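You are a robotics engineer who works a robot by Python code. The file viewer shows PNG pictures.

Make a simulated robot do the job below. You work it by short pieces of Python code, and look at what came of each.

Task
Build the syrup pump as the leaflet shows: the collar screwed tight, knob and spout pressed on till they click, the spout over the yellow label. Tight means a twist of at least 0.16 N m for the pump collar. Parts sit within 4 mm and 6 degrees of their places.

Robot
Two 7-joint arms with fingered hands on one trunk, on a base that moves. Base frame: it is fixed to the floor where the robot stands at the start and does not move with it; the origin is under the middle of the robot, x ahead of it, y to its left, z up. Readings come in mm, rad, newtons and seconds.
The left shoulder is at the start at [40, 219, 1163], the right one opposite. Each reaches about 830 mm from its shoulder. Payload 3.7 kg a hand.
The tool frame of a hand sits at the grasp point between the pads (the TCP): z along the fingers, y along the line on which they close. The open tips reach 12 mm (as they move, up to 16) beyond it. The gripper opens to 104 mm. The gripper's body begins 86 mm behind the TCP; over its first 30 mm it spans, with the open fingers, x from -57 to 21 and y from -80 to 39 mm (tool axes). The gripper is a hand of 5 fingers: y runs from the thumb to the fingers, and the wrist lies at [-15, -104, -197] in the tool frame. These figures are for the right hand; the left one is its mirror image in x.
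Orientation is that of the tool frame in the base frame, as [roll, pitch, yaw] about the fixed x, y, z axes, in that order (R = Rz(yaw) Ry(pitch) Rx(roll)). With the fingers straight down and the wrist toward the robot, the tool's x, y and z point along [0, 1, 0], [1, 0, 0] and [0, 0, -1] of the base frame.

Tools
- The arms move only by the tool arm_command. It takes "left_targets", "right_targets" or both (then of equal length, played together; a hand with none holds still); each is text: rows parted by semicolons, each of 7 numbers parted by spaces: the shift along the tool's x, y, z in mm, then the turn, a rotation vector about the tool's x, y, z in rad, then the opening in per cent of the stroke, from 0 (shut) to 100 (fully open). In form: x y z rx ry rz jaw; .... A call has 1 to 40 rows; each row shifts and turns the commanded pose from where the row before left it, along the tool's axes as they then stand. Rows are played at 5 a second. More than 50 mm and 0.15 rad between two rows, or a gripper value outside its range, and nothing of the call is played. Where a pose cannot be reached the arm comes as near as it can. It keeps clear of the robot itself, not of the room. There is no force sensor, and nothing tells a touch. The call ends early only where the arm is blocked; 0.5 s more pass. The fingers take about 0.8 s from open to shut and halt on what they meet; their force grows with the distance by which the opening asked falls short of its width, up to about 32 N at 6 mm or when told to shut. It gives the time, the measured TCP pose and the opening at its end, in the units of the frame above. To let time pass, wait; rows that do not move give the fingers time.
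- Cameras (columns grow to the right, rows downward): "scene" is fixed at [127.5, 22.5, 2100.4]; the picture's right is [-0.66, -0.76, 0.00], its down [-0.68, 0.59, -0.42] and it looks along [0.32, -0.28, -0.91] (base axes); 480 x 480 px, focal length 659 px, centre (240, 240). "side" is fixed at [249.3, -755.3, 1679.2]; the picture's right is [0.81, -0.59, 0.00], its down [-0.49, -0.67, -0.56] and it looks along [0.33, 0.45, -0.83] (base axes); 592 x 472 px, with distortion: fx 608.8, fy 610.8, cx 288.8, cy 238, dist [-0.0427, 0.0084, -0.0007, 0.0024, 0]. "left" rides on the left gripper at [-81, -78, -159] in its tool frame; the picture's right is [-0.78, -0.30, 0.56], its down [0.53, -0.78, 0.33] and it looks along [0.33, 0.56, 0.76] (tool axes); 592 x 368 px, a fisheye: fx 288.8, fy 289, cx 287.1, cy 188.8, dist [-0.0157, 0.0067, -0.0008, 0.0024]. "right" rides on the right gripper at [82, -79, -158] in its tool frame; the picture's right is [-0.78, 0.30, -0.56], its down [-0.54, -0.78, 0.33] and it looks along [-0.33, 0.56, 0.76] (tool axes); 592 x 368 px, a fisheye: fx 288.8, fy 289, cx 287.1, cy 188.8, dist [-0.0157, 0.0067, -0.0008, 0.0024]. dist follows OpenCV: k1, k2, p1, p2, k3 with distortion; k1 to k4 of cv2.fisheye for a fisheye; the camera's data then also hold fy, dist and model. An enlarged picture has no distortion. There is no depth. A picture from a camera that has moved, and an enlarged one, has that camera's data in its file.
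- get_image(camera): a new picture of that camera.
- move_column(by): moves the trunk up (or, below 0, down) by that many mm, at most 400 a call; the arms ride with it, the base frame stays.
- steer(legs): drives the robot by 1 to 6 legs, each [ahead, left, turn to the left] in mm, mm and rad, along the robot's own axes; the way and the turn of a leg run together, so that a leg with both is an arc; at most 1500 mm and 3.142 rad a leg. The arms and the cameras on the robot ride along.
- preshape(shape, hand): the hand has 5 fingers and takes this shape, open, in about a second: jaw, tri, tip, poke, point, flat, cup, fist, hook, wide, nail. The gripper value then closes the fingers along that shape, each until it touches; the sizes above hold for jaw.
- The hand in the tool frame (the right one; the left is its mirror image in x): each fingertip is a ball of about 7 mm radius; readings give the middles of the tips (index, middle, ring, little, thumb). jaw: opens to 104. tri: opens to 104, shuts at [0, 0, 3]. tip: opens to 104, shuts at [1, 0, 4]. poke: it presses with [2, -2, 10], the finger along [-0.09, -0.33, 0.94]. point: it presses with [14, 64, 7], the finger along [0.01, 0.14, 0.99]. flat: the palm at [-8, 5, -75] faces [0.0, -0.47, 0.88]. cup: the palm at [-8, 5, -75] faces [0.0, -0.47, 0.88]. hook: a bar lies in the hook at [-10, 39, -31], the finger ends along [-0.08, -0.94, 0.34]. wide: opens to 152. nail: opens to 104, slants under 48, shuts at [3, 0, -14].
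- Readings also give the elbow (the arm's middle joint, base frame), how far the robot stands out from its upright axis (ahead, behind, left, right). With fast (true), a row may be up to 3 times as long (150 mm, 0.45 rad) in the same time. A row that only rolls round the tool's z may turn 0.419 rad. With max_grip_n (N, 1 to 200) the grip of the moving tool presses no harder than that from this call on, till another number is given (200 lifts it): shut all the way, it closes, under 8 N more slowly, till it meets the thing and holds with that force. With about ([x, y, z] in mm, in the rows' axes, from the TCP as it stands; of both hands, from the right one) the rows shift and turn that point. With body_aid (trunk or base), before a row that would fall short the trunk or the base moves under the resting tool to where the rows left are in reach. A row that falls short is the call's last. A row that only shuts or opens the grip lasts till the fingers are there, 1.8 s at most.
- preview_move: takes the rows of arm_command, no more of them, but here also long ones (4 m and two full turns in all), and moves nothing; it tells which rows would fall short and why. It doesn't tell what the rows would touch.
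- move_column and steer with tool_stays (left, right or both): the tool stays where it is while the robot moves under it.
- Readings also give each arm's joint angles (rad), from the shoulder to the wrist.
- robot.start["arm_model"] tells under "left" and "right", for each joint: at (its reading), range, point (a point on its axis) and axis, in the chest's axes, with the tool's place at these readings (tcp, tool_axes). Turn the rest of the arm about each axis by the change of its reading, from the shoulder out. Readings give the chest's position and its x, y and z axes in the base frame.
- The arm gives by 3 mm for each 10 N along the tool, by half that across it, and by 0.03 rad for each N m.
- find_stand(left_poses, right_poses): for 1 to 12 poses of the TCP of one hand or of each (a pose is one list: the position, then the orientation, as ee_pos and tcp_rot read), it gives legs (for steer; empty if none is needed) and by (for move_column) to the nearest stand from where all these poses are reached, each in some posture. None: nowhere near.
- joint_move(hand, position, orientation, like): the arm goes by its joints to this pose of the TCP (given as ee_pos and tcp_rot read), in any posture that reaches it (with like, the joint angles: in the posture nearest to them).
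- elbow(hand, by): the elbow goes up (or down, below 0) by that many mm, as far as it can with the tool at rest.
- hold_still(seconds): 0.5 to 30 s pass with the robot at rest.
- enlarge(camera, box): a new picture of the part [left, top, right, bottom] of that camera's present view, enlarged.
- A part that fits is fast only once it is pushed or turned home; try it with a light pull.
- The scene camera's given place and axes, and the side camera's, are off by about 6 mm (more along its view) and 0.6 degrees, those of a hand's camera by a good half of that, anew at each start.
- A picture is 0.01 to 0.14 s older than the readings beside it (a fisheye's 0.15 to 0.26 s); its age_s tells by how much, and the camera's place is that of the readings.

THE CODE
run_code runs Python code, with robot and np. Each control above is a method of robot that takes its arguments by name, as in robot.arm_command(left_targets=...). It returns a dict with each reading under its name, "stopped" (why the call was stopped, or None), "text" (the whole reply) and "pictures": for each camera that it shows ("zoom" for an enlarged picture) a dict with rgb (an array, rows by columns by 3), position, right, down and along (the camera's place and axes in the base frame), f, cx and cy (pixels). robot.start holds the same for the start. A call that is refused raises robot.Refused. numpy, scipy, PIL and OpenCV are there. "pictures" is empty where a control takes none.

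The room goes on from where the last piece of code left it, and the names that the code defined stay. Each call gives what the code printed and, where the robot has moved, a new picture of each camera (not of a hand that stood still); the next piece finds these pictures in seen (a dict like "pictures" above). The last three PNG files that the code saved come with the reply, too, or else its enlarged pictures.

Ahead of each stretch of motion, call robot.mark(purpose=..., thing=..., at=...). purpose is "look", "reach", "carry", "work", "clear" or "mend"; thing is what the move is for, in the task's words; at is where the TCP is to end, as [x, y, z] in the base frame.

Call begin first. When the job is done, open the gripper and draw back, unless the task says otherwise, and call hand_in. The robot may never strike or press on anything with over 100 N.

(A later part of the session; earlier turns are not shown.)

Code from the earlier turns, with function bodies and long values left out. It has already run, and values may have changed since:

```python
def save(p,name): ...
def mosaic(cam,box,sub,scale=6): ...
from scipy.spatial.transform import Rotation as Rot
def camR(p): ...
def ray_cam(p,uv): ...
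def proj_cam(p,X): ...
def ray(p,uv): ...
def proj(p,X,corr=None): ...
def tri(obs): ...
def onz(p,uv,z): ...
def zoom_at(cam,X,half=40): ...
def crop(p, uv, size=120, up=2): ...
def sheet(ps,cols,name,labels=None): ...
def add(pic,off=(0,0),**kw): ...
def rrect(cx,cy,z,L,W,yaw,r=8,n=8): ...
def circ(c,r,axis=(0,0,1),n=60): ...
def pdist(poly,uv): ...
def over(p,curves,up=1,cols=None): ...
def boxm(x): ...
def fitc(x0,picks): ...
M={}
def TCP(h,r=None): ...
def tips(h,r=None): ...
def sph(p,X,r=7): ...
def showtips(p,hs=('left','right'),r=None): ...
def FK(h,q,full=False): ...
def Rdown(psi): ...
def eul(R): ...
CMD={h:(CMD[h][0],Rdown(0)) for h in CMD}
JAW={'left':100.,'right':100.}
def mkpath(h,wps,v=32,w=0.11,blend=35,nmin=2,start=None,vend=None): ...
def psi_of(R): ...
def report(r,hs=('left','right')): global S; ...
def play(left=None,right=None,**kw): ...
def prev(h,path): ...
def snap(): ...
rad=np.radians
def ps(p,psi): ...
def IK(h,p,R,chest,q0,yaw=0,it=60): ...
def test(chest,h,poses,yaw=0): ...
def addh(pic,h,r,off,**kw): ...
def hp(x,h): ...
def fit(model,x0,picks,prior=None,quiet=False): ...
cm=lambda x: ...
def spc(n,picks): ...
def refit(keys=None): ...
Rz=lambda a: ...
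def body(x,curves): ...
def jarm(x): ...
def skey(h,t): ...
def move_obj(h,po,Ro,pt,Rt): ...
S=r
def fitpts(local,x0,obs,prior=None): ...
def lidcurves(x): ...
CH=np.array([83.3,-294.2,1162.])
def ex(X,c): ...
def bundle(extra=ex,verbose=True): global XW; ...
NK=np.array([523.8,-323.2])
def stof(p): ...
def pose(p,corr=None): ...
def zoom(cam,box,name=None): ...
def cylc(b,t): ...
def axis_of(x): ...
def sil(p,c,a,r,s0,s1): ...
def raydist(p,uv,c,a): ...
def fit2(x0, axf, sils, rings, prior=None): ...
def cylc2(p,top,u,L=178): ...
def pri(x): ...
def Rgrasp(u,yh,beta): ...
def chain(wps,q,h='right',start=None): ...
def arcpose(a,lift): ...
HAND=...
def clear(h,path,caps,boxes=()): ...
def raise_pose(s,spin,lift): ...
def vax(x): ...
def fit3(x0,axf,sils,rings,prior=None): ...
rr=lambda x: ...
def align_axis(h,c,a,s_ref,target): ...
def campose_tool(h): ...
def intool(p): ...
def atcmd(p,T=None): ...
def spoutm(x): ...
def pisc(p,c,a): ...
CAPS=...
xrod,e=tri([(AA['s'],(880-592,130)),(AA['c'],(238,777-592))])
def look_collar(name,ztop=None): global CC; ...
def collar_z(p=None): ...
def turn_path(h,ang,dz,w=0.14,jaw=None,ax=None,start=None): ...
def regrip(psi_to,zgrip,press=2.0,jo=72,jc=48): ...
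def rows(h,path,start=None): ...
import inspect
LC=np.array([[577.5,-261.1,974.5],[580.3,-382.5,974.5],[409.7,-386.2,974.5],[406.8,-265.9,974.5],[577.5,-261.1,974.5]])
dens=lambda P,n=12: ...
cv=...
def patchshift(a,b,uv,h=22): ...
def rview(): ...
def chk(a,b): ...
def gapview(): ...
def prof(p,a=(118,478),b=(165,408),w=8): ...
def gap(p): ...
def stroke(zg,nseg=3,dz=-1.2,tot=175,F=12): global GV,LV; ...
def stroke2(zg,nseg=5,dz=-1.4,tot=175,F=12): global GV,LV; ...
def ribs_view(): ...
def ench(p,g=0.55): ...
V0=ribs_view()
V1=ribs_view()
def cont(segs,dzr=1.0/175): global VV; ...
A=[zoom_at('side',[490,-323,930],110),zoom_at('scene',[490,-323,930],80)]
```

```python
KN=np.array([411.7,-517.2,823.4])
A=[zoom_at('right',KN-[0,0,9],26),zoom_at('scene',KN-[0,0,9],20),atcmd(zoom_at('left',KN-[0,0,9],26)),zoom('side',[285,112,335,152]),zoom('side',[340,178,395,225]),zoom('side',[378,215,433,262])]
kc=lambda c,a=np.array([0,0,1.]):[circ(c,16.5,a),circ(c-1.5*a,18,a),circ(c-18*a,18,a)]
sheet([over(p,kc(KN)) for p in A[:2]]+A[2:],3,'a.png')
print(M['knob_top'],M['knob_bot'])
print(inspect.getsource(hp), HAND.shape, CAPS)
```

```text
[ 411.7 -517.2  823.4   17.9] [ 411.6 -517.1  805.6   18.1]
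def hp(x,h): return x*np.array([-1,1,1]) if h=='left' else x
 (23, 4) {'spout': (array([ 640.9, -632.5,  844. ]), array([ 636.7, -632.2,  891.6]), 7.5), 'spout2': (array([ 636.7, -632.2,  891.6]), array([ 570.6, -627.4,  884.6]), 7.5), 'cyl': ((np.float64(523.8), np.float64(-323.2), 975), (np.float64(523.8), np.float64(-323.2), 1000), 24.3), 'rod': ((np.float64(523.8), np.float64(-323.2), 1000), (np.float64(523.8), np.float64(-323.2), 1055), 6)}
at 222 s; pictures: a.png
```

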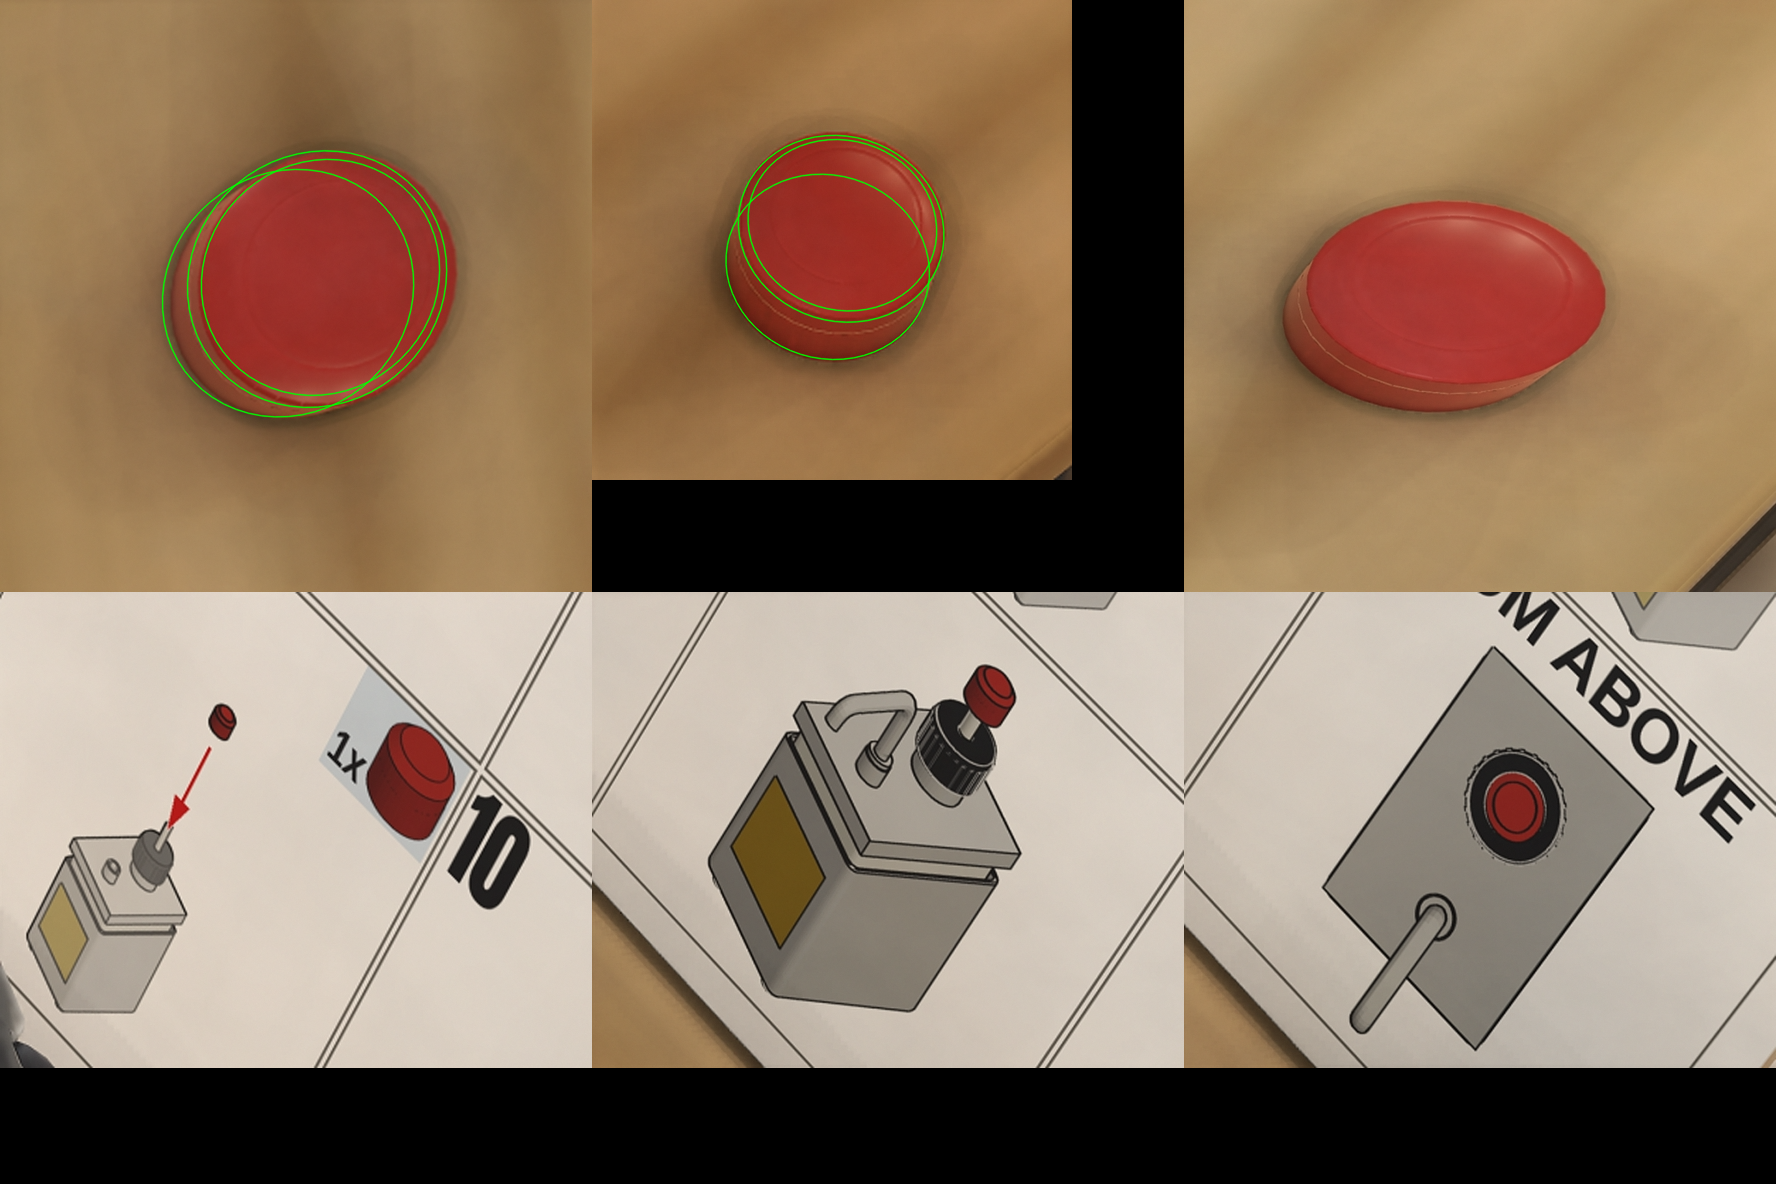

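```python
print([k for k in S.keys() if k not in('pictures','text')])
for h in ('left','right'):
    k=[k for k in S if k.startswith(h) and 'tip' in k][0]; p,R=TCP(h); print(h,S[h+'_grip_width'],((np.array(S[k])-p)@R).round(1).tolist())
pL,RL=CMD['left']
pa_l=[(pL+[1,2,0],RL,62),(pL+[1.5,2.5,0],RL,72)]
st=(pa_l[-1][0],RL); j0=JAW['left']; JAW['left']=72
pa_l+=mkpath('left',[(np.r_[524.5,-320,1085],RL,72),((575,-215,1075),Rdown(rad(-65)),66),((600,-150,1005),Rdown(rad(-92)),60)],v=30,start=st); JAW['left']=j0
print(len(pa_l),prev('left',pa_l))
CAPS['rod']=((525,-323.2,1000),(525,-323.2,1055),6); CAPS['col']=((525,-323.2,990),(525,-323.2,1000),30)
print(clear('left',pa_l[2:],CAPS))
RK=Rdown(rad(50)); pk=np.r_[KN[:2],816.5]-RK@[0,1.5,0]
pa_r=mkpath('right',[(pk+[0,0,60],RK,52),(pk+[0,0,26],RK,50)],v=22)
print(len(pa_r),prev('right',pa_r+[(pk,RK,50)])); print(clear('right',pa_r+[(pk,RK,50)],CAPS))
```

```text
['stopped', 'time_s', 'left_ee_pos', 'left_tcp_rot', 'left_grip_width', 'left_shape', 'left_fingertips', 'left_joint angles', 'left_elbow', 'right_ee_pos', 'right_tcp_rot', 'right_grip_width', 'right_shape', 'right_fingertips', 'right_joint angles', 'right_elbow', "left joints allow a turn about the tool's z of", 'trunk travel left (down, up)', 'robot x, y, heading', 'stands out', 'chest position', 'chest axes']
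left 51.0 [[104.3, -635.1, 1001.5], [106.6, -616.2, 1001.5], [78.7, -587.6, 1070.3], [81.7, -575.7, 1076.1], [45.9, -597.8, 1002.7]]
right 58.8 [[680.9, 163.4, 999.4], [694.5, 152.5, 999.1], [679.1, 107.3, 1058.6], [687.0, 100.1, 1064.9], [639.4, 99.6, 999.6]]
17 every row is in reach
left fingertips at the last pose, as now bent (base frame): [[589.0, -185.0, 1000.0], [607.0, -181.0, 1000.0], [623.0, -144.0, 1070.0], [635.0, -143.0, 1075.0], [601.0, -118.0, 1002.0]]
{'spout': (np.float64(315.3), 0, 3), 'spout2': (np.float64(302.9), 0, 0), 'cyl': (np.float64(-8.4), 0, 0), 'rod': (np.float64(4.8), 0, 0), 'col': (np.float64(-14.8), 0, 0), 'pump': (np.float64(29.9), 0, 0), 'leaf': (np.float64(174.2), 14, 17)}
9 every row is in reach
right fingertips at the last pose, as now bent (base frame): [[428.0, -484.0, 813.0], [441.0, -495.0, 813.0], [426.0, -540.0, 872.0], [434.0, -548.0, 879.0], [387.0, -547.0, 814.0]]
{'spout': (np.float64(184.8), 9, 13), 'spout2': (np.float64(127.8), 9, 13), 'cyl': (np.float64(142.8), 3, 6), 'rod': (np.float64(162.5), 2, 6), 'col': (np.float64(138.3), 2, 6), 'pump': (np.float64(77.0), 9, 6), 'leaf': (np.float64(230.9), 9, 4)}
at 222 s; pictures: scene, side
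```

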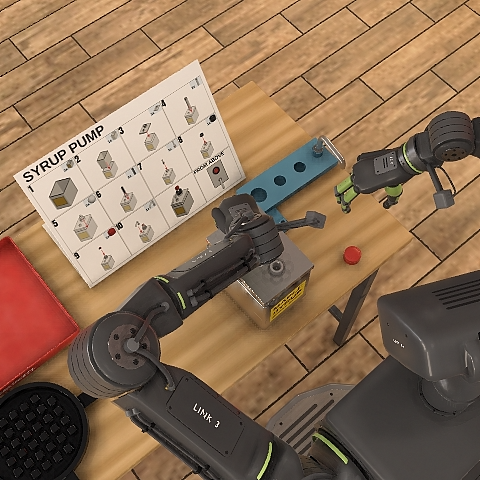

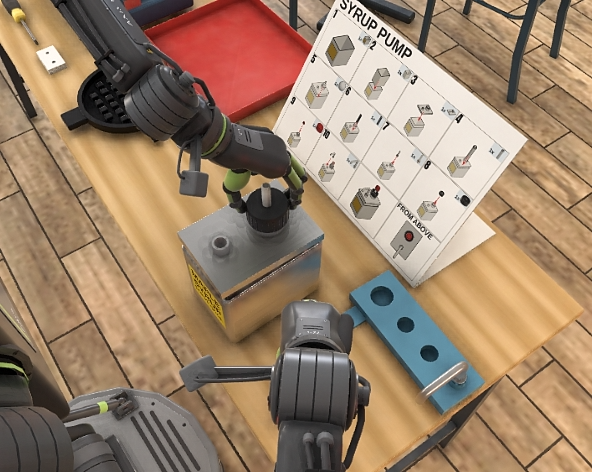

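```python
robot.mark(purpose='clear',thing='pump collar',at=[600,-150,1005])
play(left=pa_l)
snap()
P2={'s':zoom_at('side',[490,-323,1000],80),'c':zoom_at('scene',[490,-323,1000],62),'r':zoom('right',[175,0,365,125]),'l':zoom_at('left',[490,-323,1000],85)}
sheet([over(P2[k] if k!='l' else atcmd(P2[k]),cv[:3]+[circ(xrod,4.6)]) for k in 'scrl'],2,'a.png')
```

```text
left t=226.5 p=[ 599.3 -147.3 1002.7] psi=-91.7 err=[-0.7  2.7 -2.3] rerr(deg)=[0.04, 0.17, 0.28] grip=63.4 q=[1.69, 0.71, -1.64, 1.38, 2.2, -1.23, -1.03] elbow=[371.3, 121.5, 1191.1]
at 226 s; pictures: scene, left, side, a.png
```

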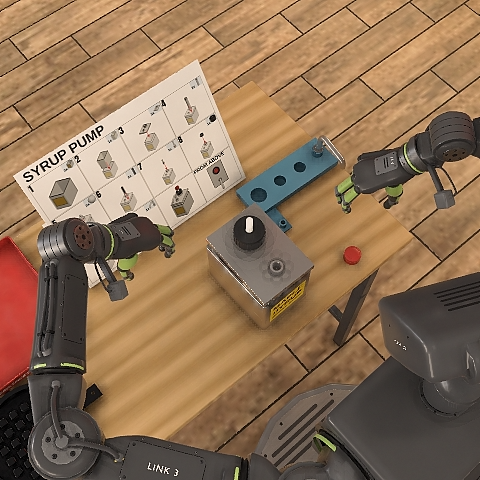

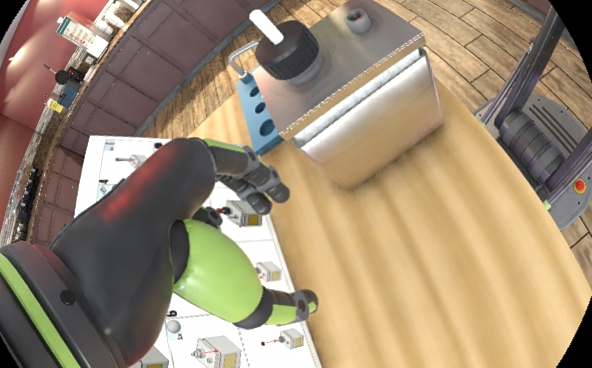

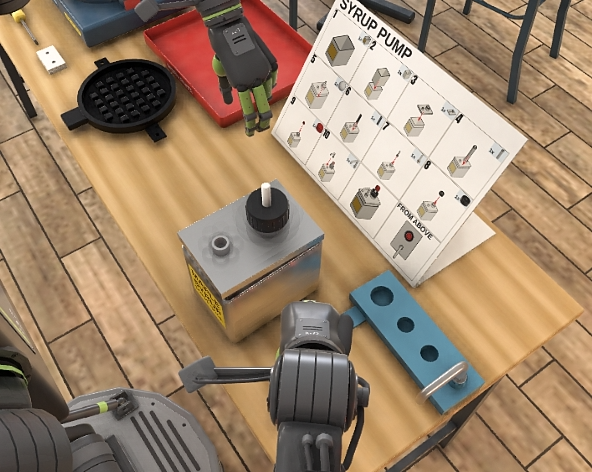

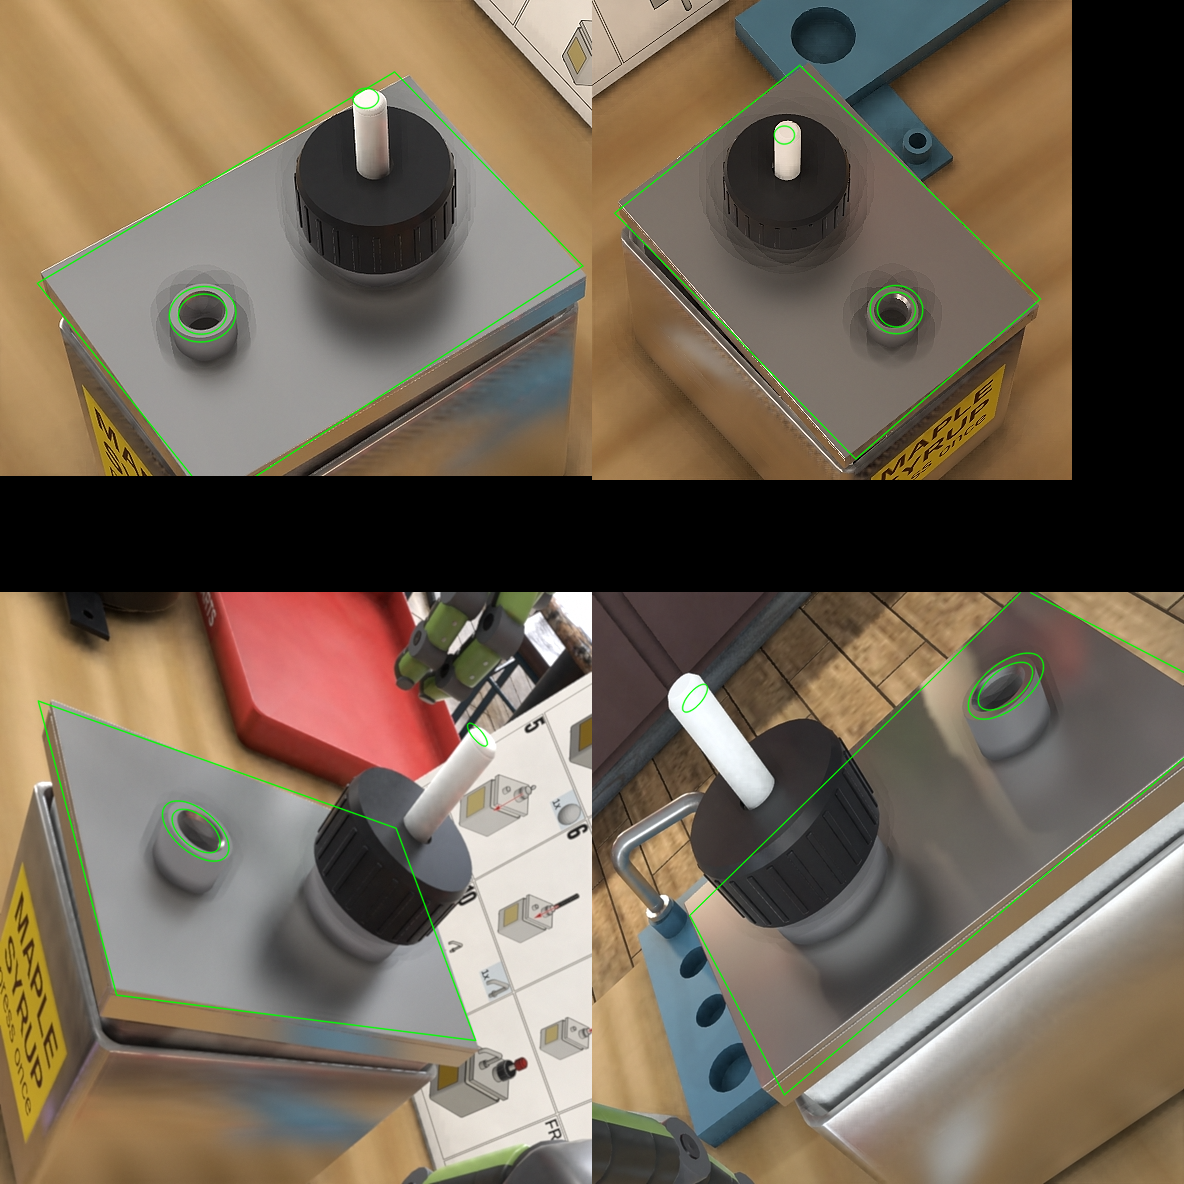

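```python
Z={}
for k,X in (('rod',xrod),('boss',M['boss2'][:3])):
    Z[k]=[zoom_at('side',X,22),zoom_at('scene',X,18),zoom_at('right',X,20),zoom_at('left',X,20)]
sheet(Z['rod']+Z['boss'],4,'a.png')
print([[p['rgb'].shape for p in v] for v in Z.values()])
```

```text
[[(476, 592, 3), (480, 480, 3), (592, 592, 3), (592, 592, 3)], [(476, 592, 3), (480, 480, 3), (592, 592, 3), (592, 592, 3)]]
at 226 s; pictures: none, as the robot has not moved
```

View a.png

```text
The path a.png is not an absolute path, it should start with `/`. Maybe you meant /a.png?
```

```python
sheet(Z['rod'],2,'z1.png'); sheet(Z['boss'],2,'z2.png')
import os; print(os.getcwd())
```

```text
/workdir/runs/start0
at 226 s; pictures: z1.png, z2.png
```

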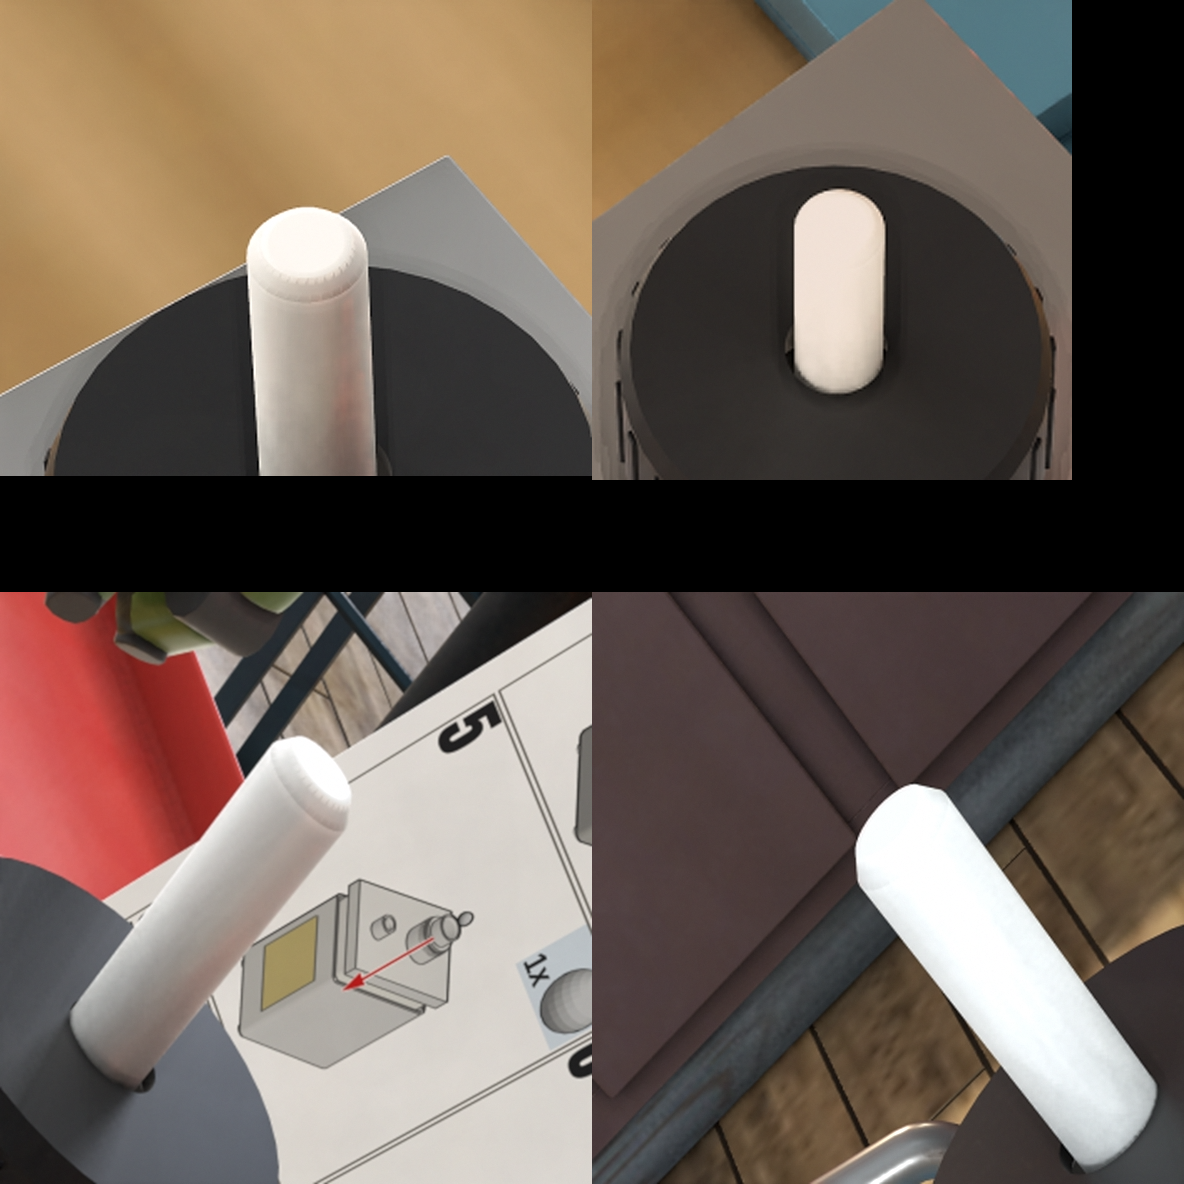

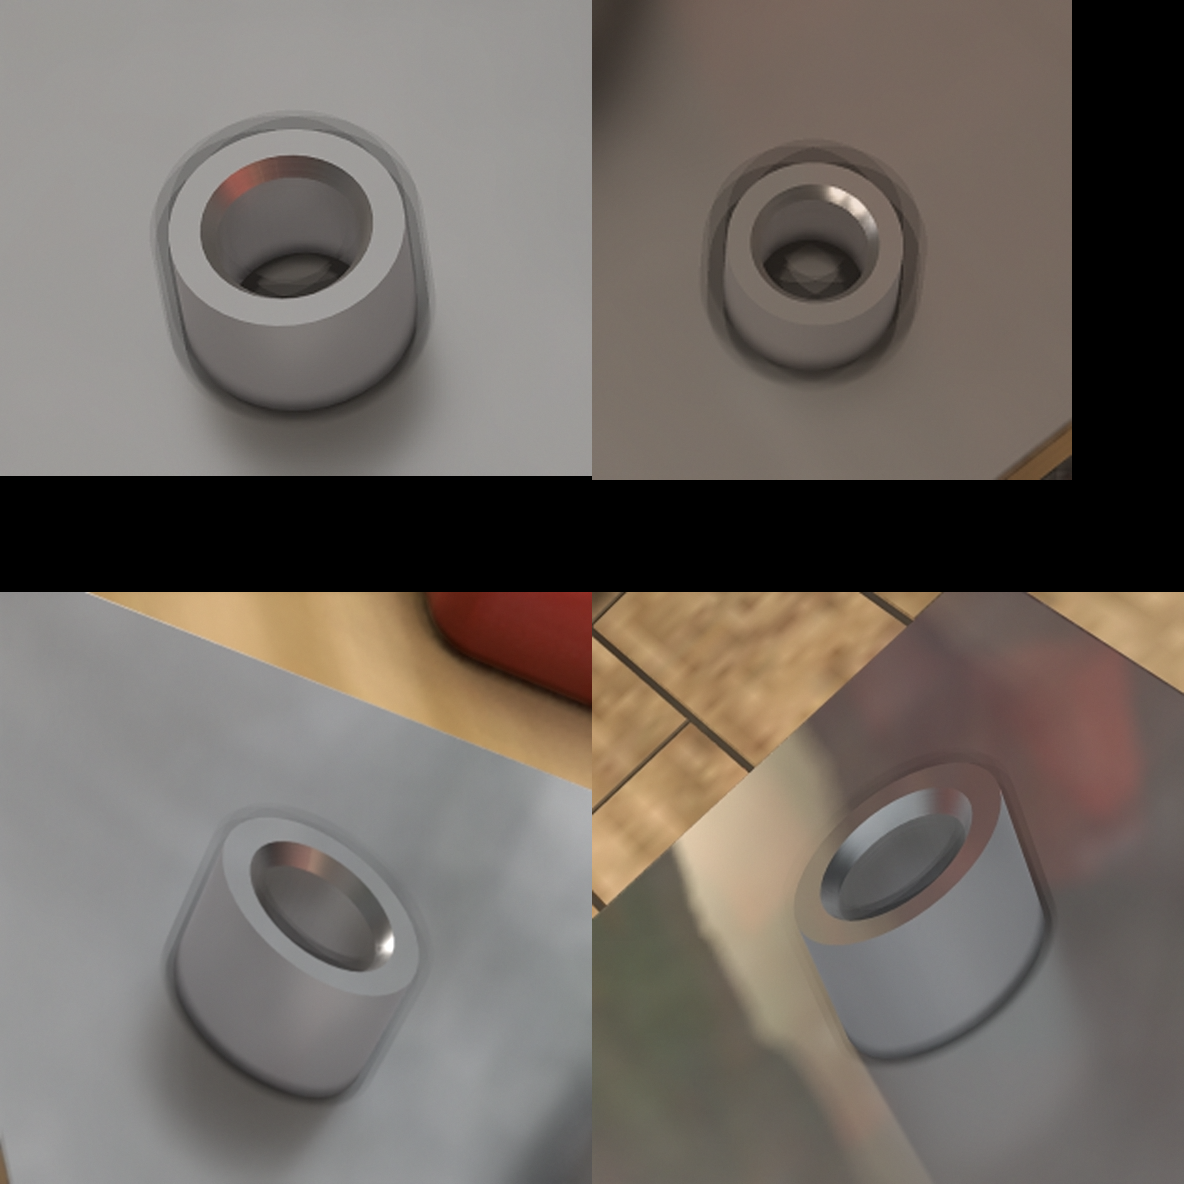

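```python
uvr=[(307,243),(247.5,224),(320,180),(299,228)]; uvb=[(287,227),(222.5,243),(321,314),(305,261)]
for k,uv in (('rod',uvr),('boss',uvb)):
    ps=Z[k]
    print(k,'s+c',tri(list(zip(ps[:2],uv[:2]))),'s+c+r',tri(list(zip(ps[:3],uv[:3]))),'all',tri(list(zip(ps,uv))),'atcmd',tri(list(zip(ps[:2]+[atcmd(ps[2]),atcmd(ps[3])],uv))))
ROD,_=tri(list(zip(Z['rod'][:3],uvr[:3]))); BOSS,_=tri(list(zip(Z['boss'][:3],uvb[:3])))
o,Rc=pose(Z['rod'][3]); print(o, proj(Z['rod'][3],ROD),proj(Z['boss'][3],BOSS))
Lc=[zoom_at('side',X,20) for X in LC[:4]]+[zoom_at('scene',X,16) for X in LC[:4]]
sheet([over(p,[X]) for p,X in zip(Lc,list(LC[:4])*2)],4,'z3.png')
```

```text
rod s+c (array([ 523.7, -325.1, 1059.7]), [0.1, 0.1]) s+c+r (array([ 524.1, -325.5, 1059.8]), [0.4, 0.5, 0.9]) all (array([ 523.7, -325.5, 1059.9]), [0.3, 0.4, 1.2, 0.9]) atcmd (array([ 523.6, -325.7, 1060.2]), [0.2, 0.7, 2.1, 2.4])
boss s+c (array([ 446.4, -323.6,  991. ]), [0.1, 0.1]) s+c+r (array([ 446.8, -323.8,  990.8]), [0.5, 0.3, 0.8]) all (array([ 446.4, -323.6,  990.6]), [0.2, 0.2, 1.2, 1.3]) atcmd (array([ 446.4, -324.4,  991.1]), [0.6, 0.8, 1.5, 1.9])
[ 516.3  -69.9 1161.1] [288.  235.7] [289.5 264. ]
at 226 s; pictures: none, as the robot has not moved
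```

```python
ROD=np.array([523.8,-325.3,1059.8]); BOSS=np.array([446.5,-323.6,990.9])
sheet([over(p,[X]) for p,X in zip(Lc[:4],LC[:4])],2,'z3.png'); sheet([over(p,[X]) for p,X in zip(Lc[4:],LC[:4])],2,'z4.png')
```

```text
at 226 s; pictures: z3.png, z4.png
```

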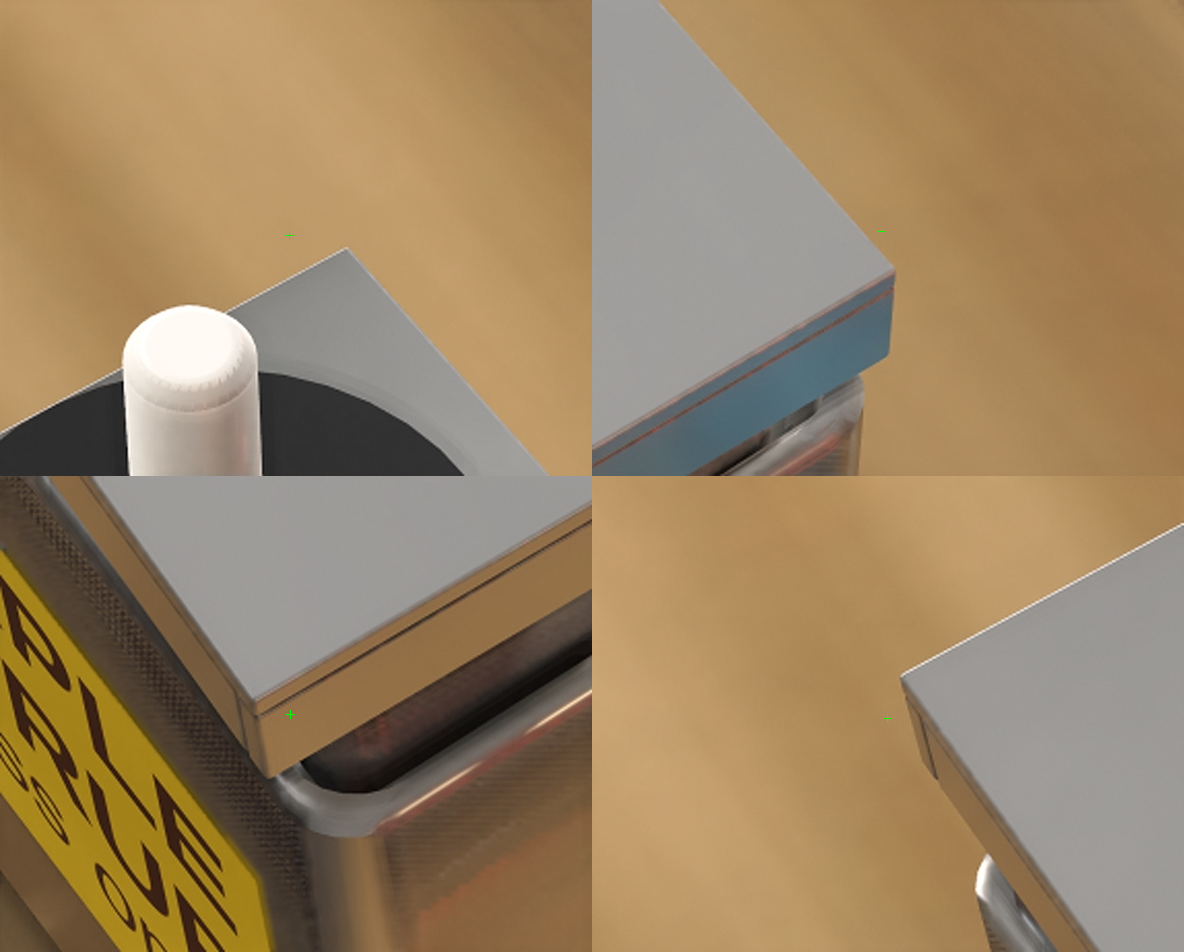

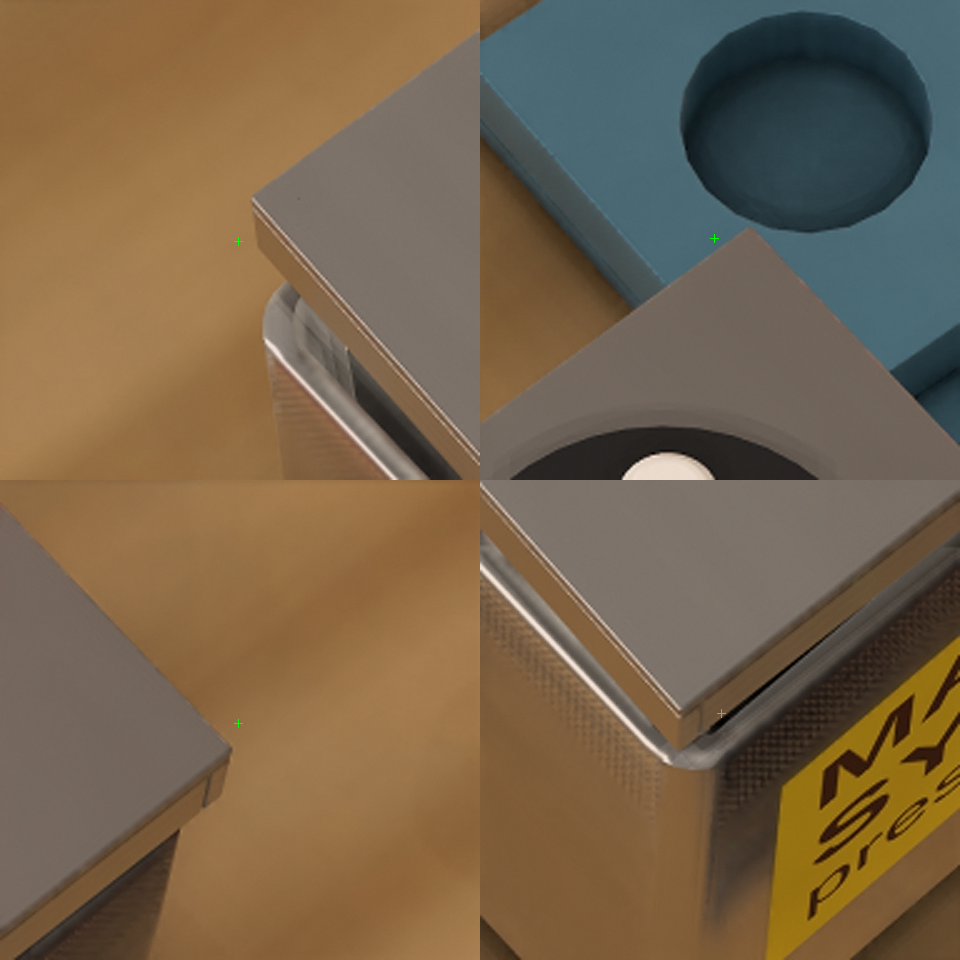

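```python
us=[(347,248),(302,269),(254,223),(309,201)]; uc=[(251,199),(270,228),(231,269),(202,231)]
LC2=np.array([tri([(Lc[i],us[i]),(Lc[4+i],uc[i])])[0] for i in range(4)]); print(LC2)
d=(LC2[0]+LC2[1]-LC2[2]-LC2[3]); print('yaw',np.degrees(np.arctan2(d[1],d[0])),'centre',LC2.mean(0))
print(M['housing'])
H_=[zoom_at('side',[495,-322,880],100),zoom_at('scene',[495,-322,880],75),zoom('right',[150,0,350,170])]
x=M['housing']
sheet([over(p,[rrect(x[0],x[1],x[2],x[3],x[4],x[5],*([x[6]] if len(x)>6 else []))]) for p in H_],3,'z5.png')
```

```text
[[ 581.1 -266.   974.6]
 [ 578.4 -386.8  974.9]
 [ 407.8 -383.1  974.8]
 [ 410.2 -262.5  974.5]]
yaw -1.2158481354361792 centre [ 494.4 -324.6  974.7]
[ 495.  -321.8  943.8  172.6  122.3    0.   809.1    7.4]
at 226 s; pictures: z5.png
```

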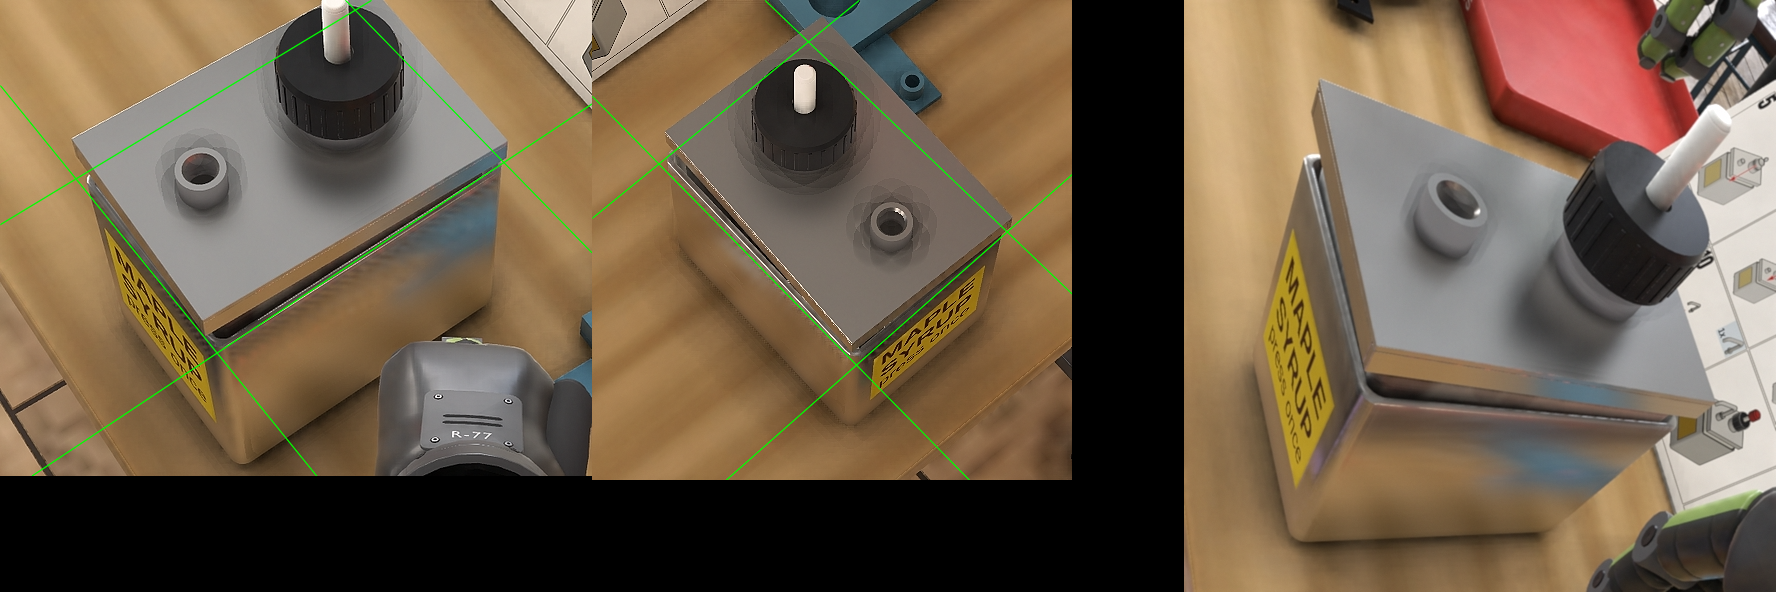

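```python
robot.mark(purpose='reach',thing='knob',at=pk.round(0).tolist())
play(right=pa_r,max_grip_n=7)
snap()
K1=[zoom_at('right',KN-[0,0,5],62),zoom_at('scene',KN,34),zoom_at('side',KN,40)]
kc=lambda c,a=np.array([0,0,1.]):[circ(c+4*a,13.3,a),circ(c-1*a,18,a),circ(c-18*a,18,a)]
sheet([over(showtips(p,('right',)),kc(KN)) for p in K1]+[over(atcmd(K1[0]),kc(KN))],2,'a1.png'); print(S['right_fingertips'])
```

```text
right t=228.6 p=[ 410.7 -518.   841.9] psi=50.1 err=[-0.   0.3 -0.6] rerr(deg)=[0.18, 0.07, 0.15] grip=51.8 q=[1.69, 1.41, -2.22, 2.33, 1.05, -0.54, 0.22] elbow=[192.2, -819.8, 1159.9]
[[8.9, 32.9, 3.9], [-8.9, 33.8, 4.1], [-25.4, -7.4, -55.6], [-36.5, -8.1, -60.4], [-0.1, -32.9, 3.0]]
at 229 s; pictures: scene, right, side, a1.png
```

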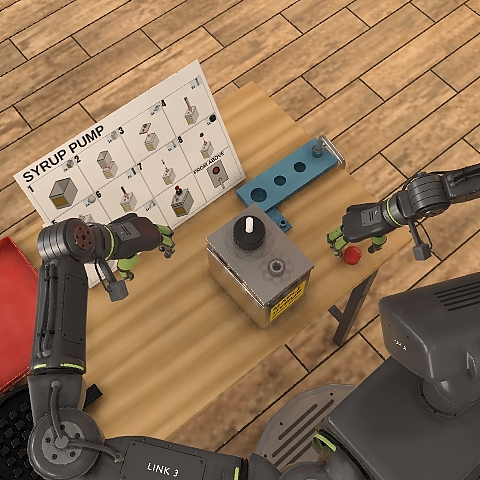

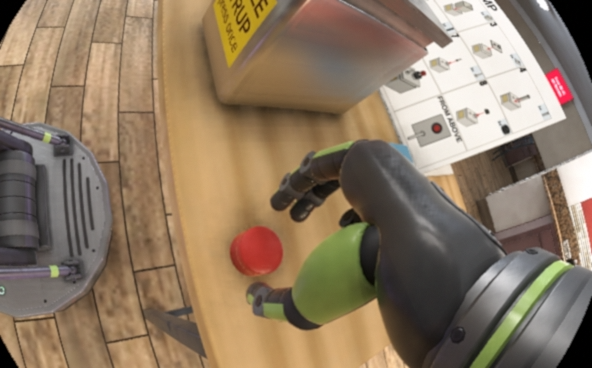

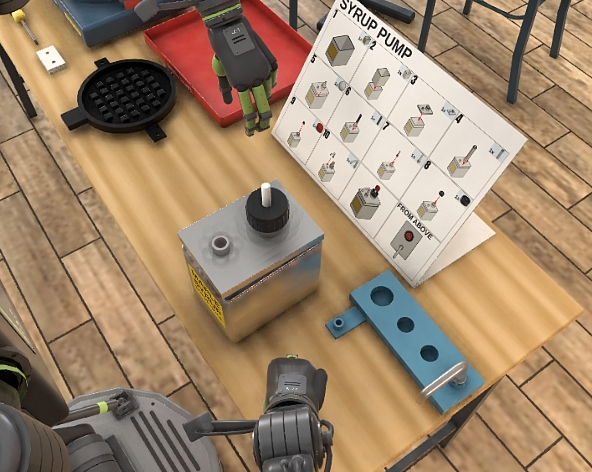

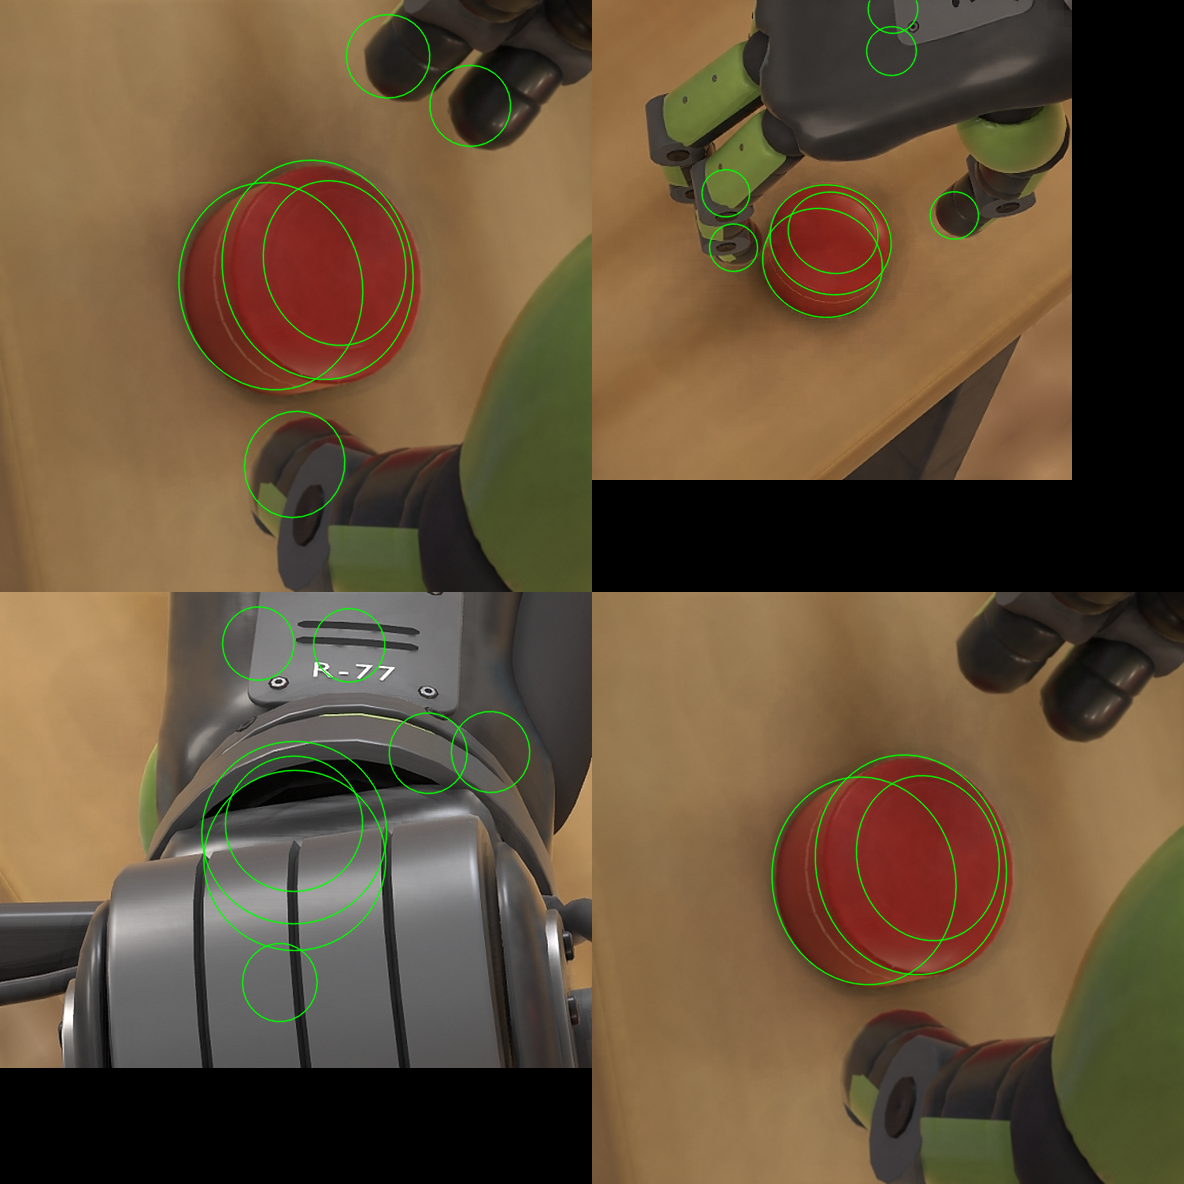

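```python
pa=mkpath('right',[(pk,RK,47)],v=10)+[(pk,RK,38),(pk,RK,26)]
play(right=pa,max_grip_n=7)
print(S['right_fingertips'])
K2=zoom('right',[222,185,332,295])
robot.mark(purpose='carry',thing='knob',at=[524,-325,1050])
play(right=mkpath('right',[(pk+[0,0,18],RK,26)],v=8))
K3=zoom('right',[222,185,332,295]); snap(); K4=zoom_at('scene',KN+[0,0,10],30)
sheet([K2,K3,K4],3,'a2.png')
```

```text
right t=231.6 p=[ 411.3 -517.9  818.4] psi=50.1 err=[0.6 0.4 1.9] rerr(deg)=[0.27, -0.0, 0.15] grip=31.1 q=[1.54, 1.37, -2.16, 2.28, 0.94, -0.48, 0.28] elbow=[202.1, -816.4, 1151.9]
[[9.0, 21.8, 4.1], [-8.3, 23.1, 4.6], [-25.2, -7.0, -60.4], [-35.3, -7.8, -66.4], [0.5, -21.8, 3.0]]
right t=232.7 p=[ 410.7 -518.2  836.1] psi=50.1 err=[-0.   0.1  1.6] rerr(deg)=[0.19, -0.09, 0.15] grip=31.0 q=[1.59, 1.41, -2.14, 2.32, 1.03, -0.53, 0.22] elbow=[191.4, -821.8, 1153.2]
at 233 s; pictures: scene, right, side, a2.png
```

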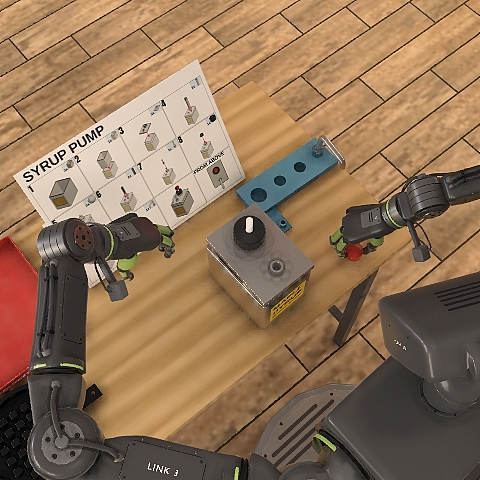

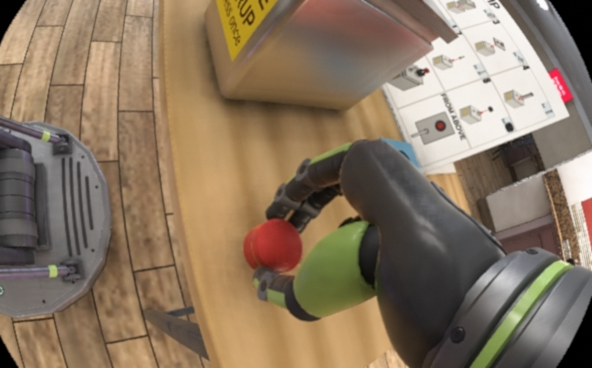

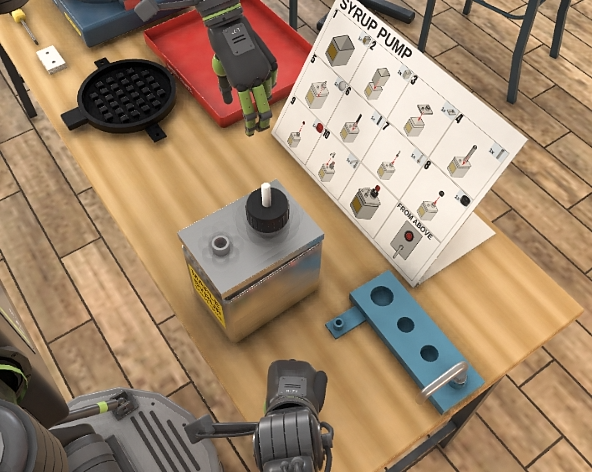

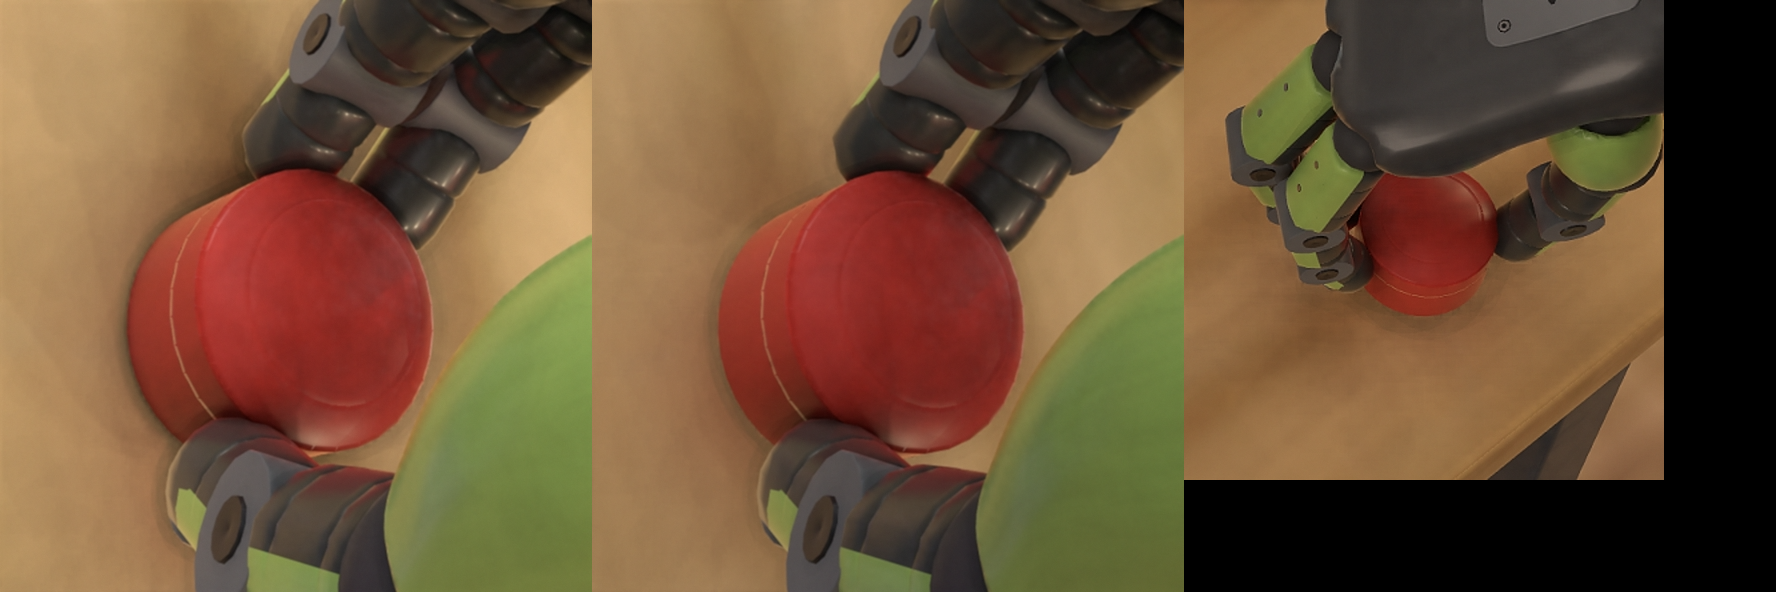

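```python
CAPS['rod']=((523.8,-325.3,1000),(523.8,-325.3,1055),6); CAPS['col']=((524,-325.3,990),(524,-325.3,1000),31)
RK2=Rdown(rad(55)); pr=np.r_[ROD[:2],1081]-RK2@[0,1.2,0]
pa=mkpath('right',[((430,-490,1000),Rdown(rad(52)),26),((490,-385,1105),RK2,26),(pr+[0,0,20],RK2,26),(pr,RK2,26)],v=30,blend=45)
print(len(pa),prev('right',pa)); print(clear('right',pa,CAPS))
print(np.array([p[0] for p in pa]).round(0).tolist())
q=np.array(S['right_joint angles'])
for p,R,_ in pa[::2]:
    q,e,el=IK('right',p,R,CH,q); print(q.round(2),round(e,1),el.round(0))
```

```text
16 every row is in reach
right fingertips at the last pose, as now bent (base frame): [[529.0, -303.0, 1077.0], [544.0, -313.0, 1077.0], [542.0, -344.0, 1147.0], [551.0, -352.0, 1152.0], [511.0, -344.0, 1078.0]]
{'spout': (np.float64(187.5), 0, 17), 'spout2': (np.float64(130.8), 0, 17), 'cyl': (np.float64(46.4), 15, 0), 'rod': (np.float64(16.3), 15, 1), 'col': (np.float64(40.1), 15, 1), 'pump': (np.float64(59.9), 4, 6), 'leaf': (np.float64(244.0), 0, 4)}
[[412.0, -517.0, 845.0], [415.0, -512.0, 869.0], [418.0, -507.0, 899.0], [422.0, -502.0, 928.0], [425.0, -497.0, 957.0], [430.0, -490.0, 984.0], [437.0, -477.0, 1009.0], [447.0, -460.0, 1030.0], [458.0, -441.0, 1049.0], [469.0, -421.0, 1069.0], [481.0, -400.0, 1088.0], [494.0, -378.0, 1100.0], [507.0, -355.0, 1103.0], [521.0, -329.0, 1097.0], [523.0, -326.0, 1087.0], [523.0, -326.0, 1081.0]]
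[ 1.1  1.4 -1.5  2.3  1.1 -0.6  0.1] 0.0 [ 179. -822. 1132.]
[ 1.1  1.4 -1.3  2.4  1.3 -0.8  0.1] 0.0 [ 179. -822. 1138.]
[ 1.2  1.4 -1.2  2.4  1.5 -1.   0.1] 0.0 [ 192. -820. 1143.]
[ 1.3  1.3 -1.1  2.4  1.6 -1.1  0.2] 0.0 [ 228. -810. 1145.]
[ 1.5  1.1 -1.1  2.2  1.6 -1.2  0.2] 0.0 [ 283. -785. 1159.]
[ 1.7  0.9 -1.2  2.1  1.7 -1.3  0.3] 0.0 [ 328. -751. 1191.]
[ 1.8  0.8 -1.3  2.   1.6 -1.2  0.3] 0.0 [ 362. -712. 1212.]
[ 1.7  0.7 -1.4  1.9  1.6 -1.2  0.4] 0.0 [ 382. -688. 1209.]
at 233 s; pictures: scene, side
```

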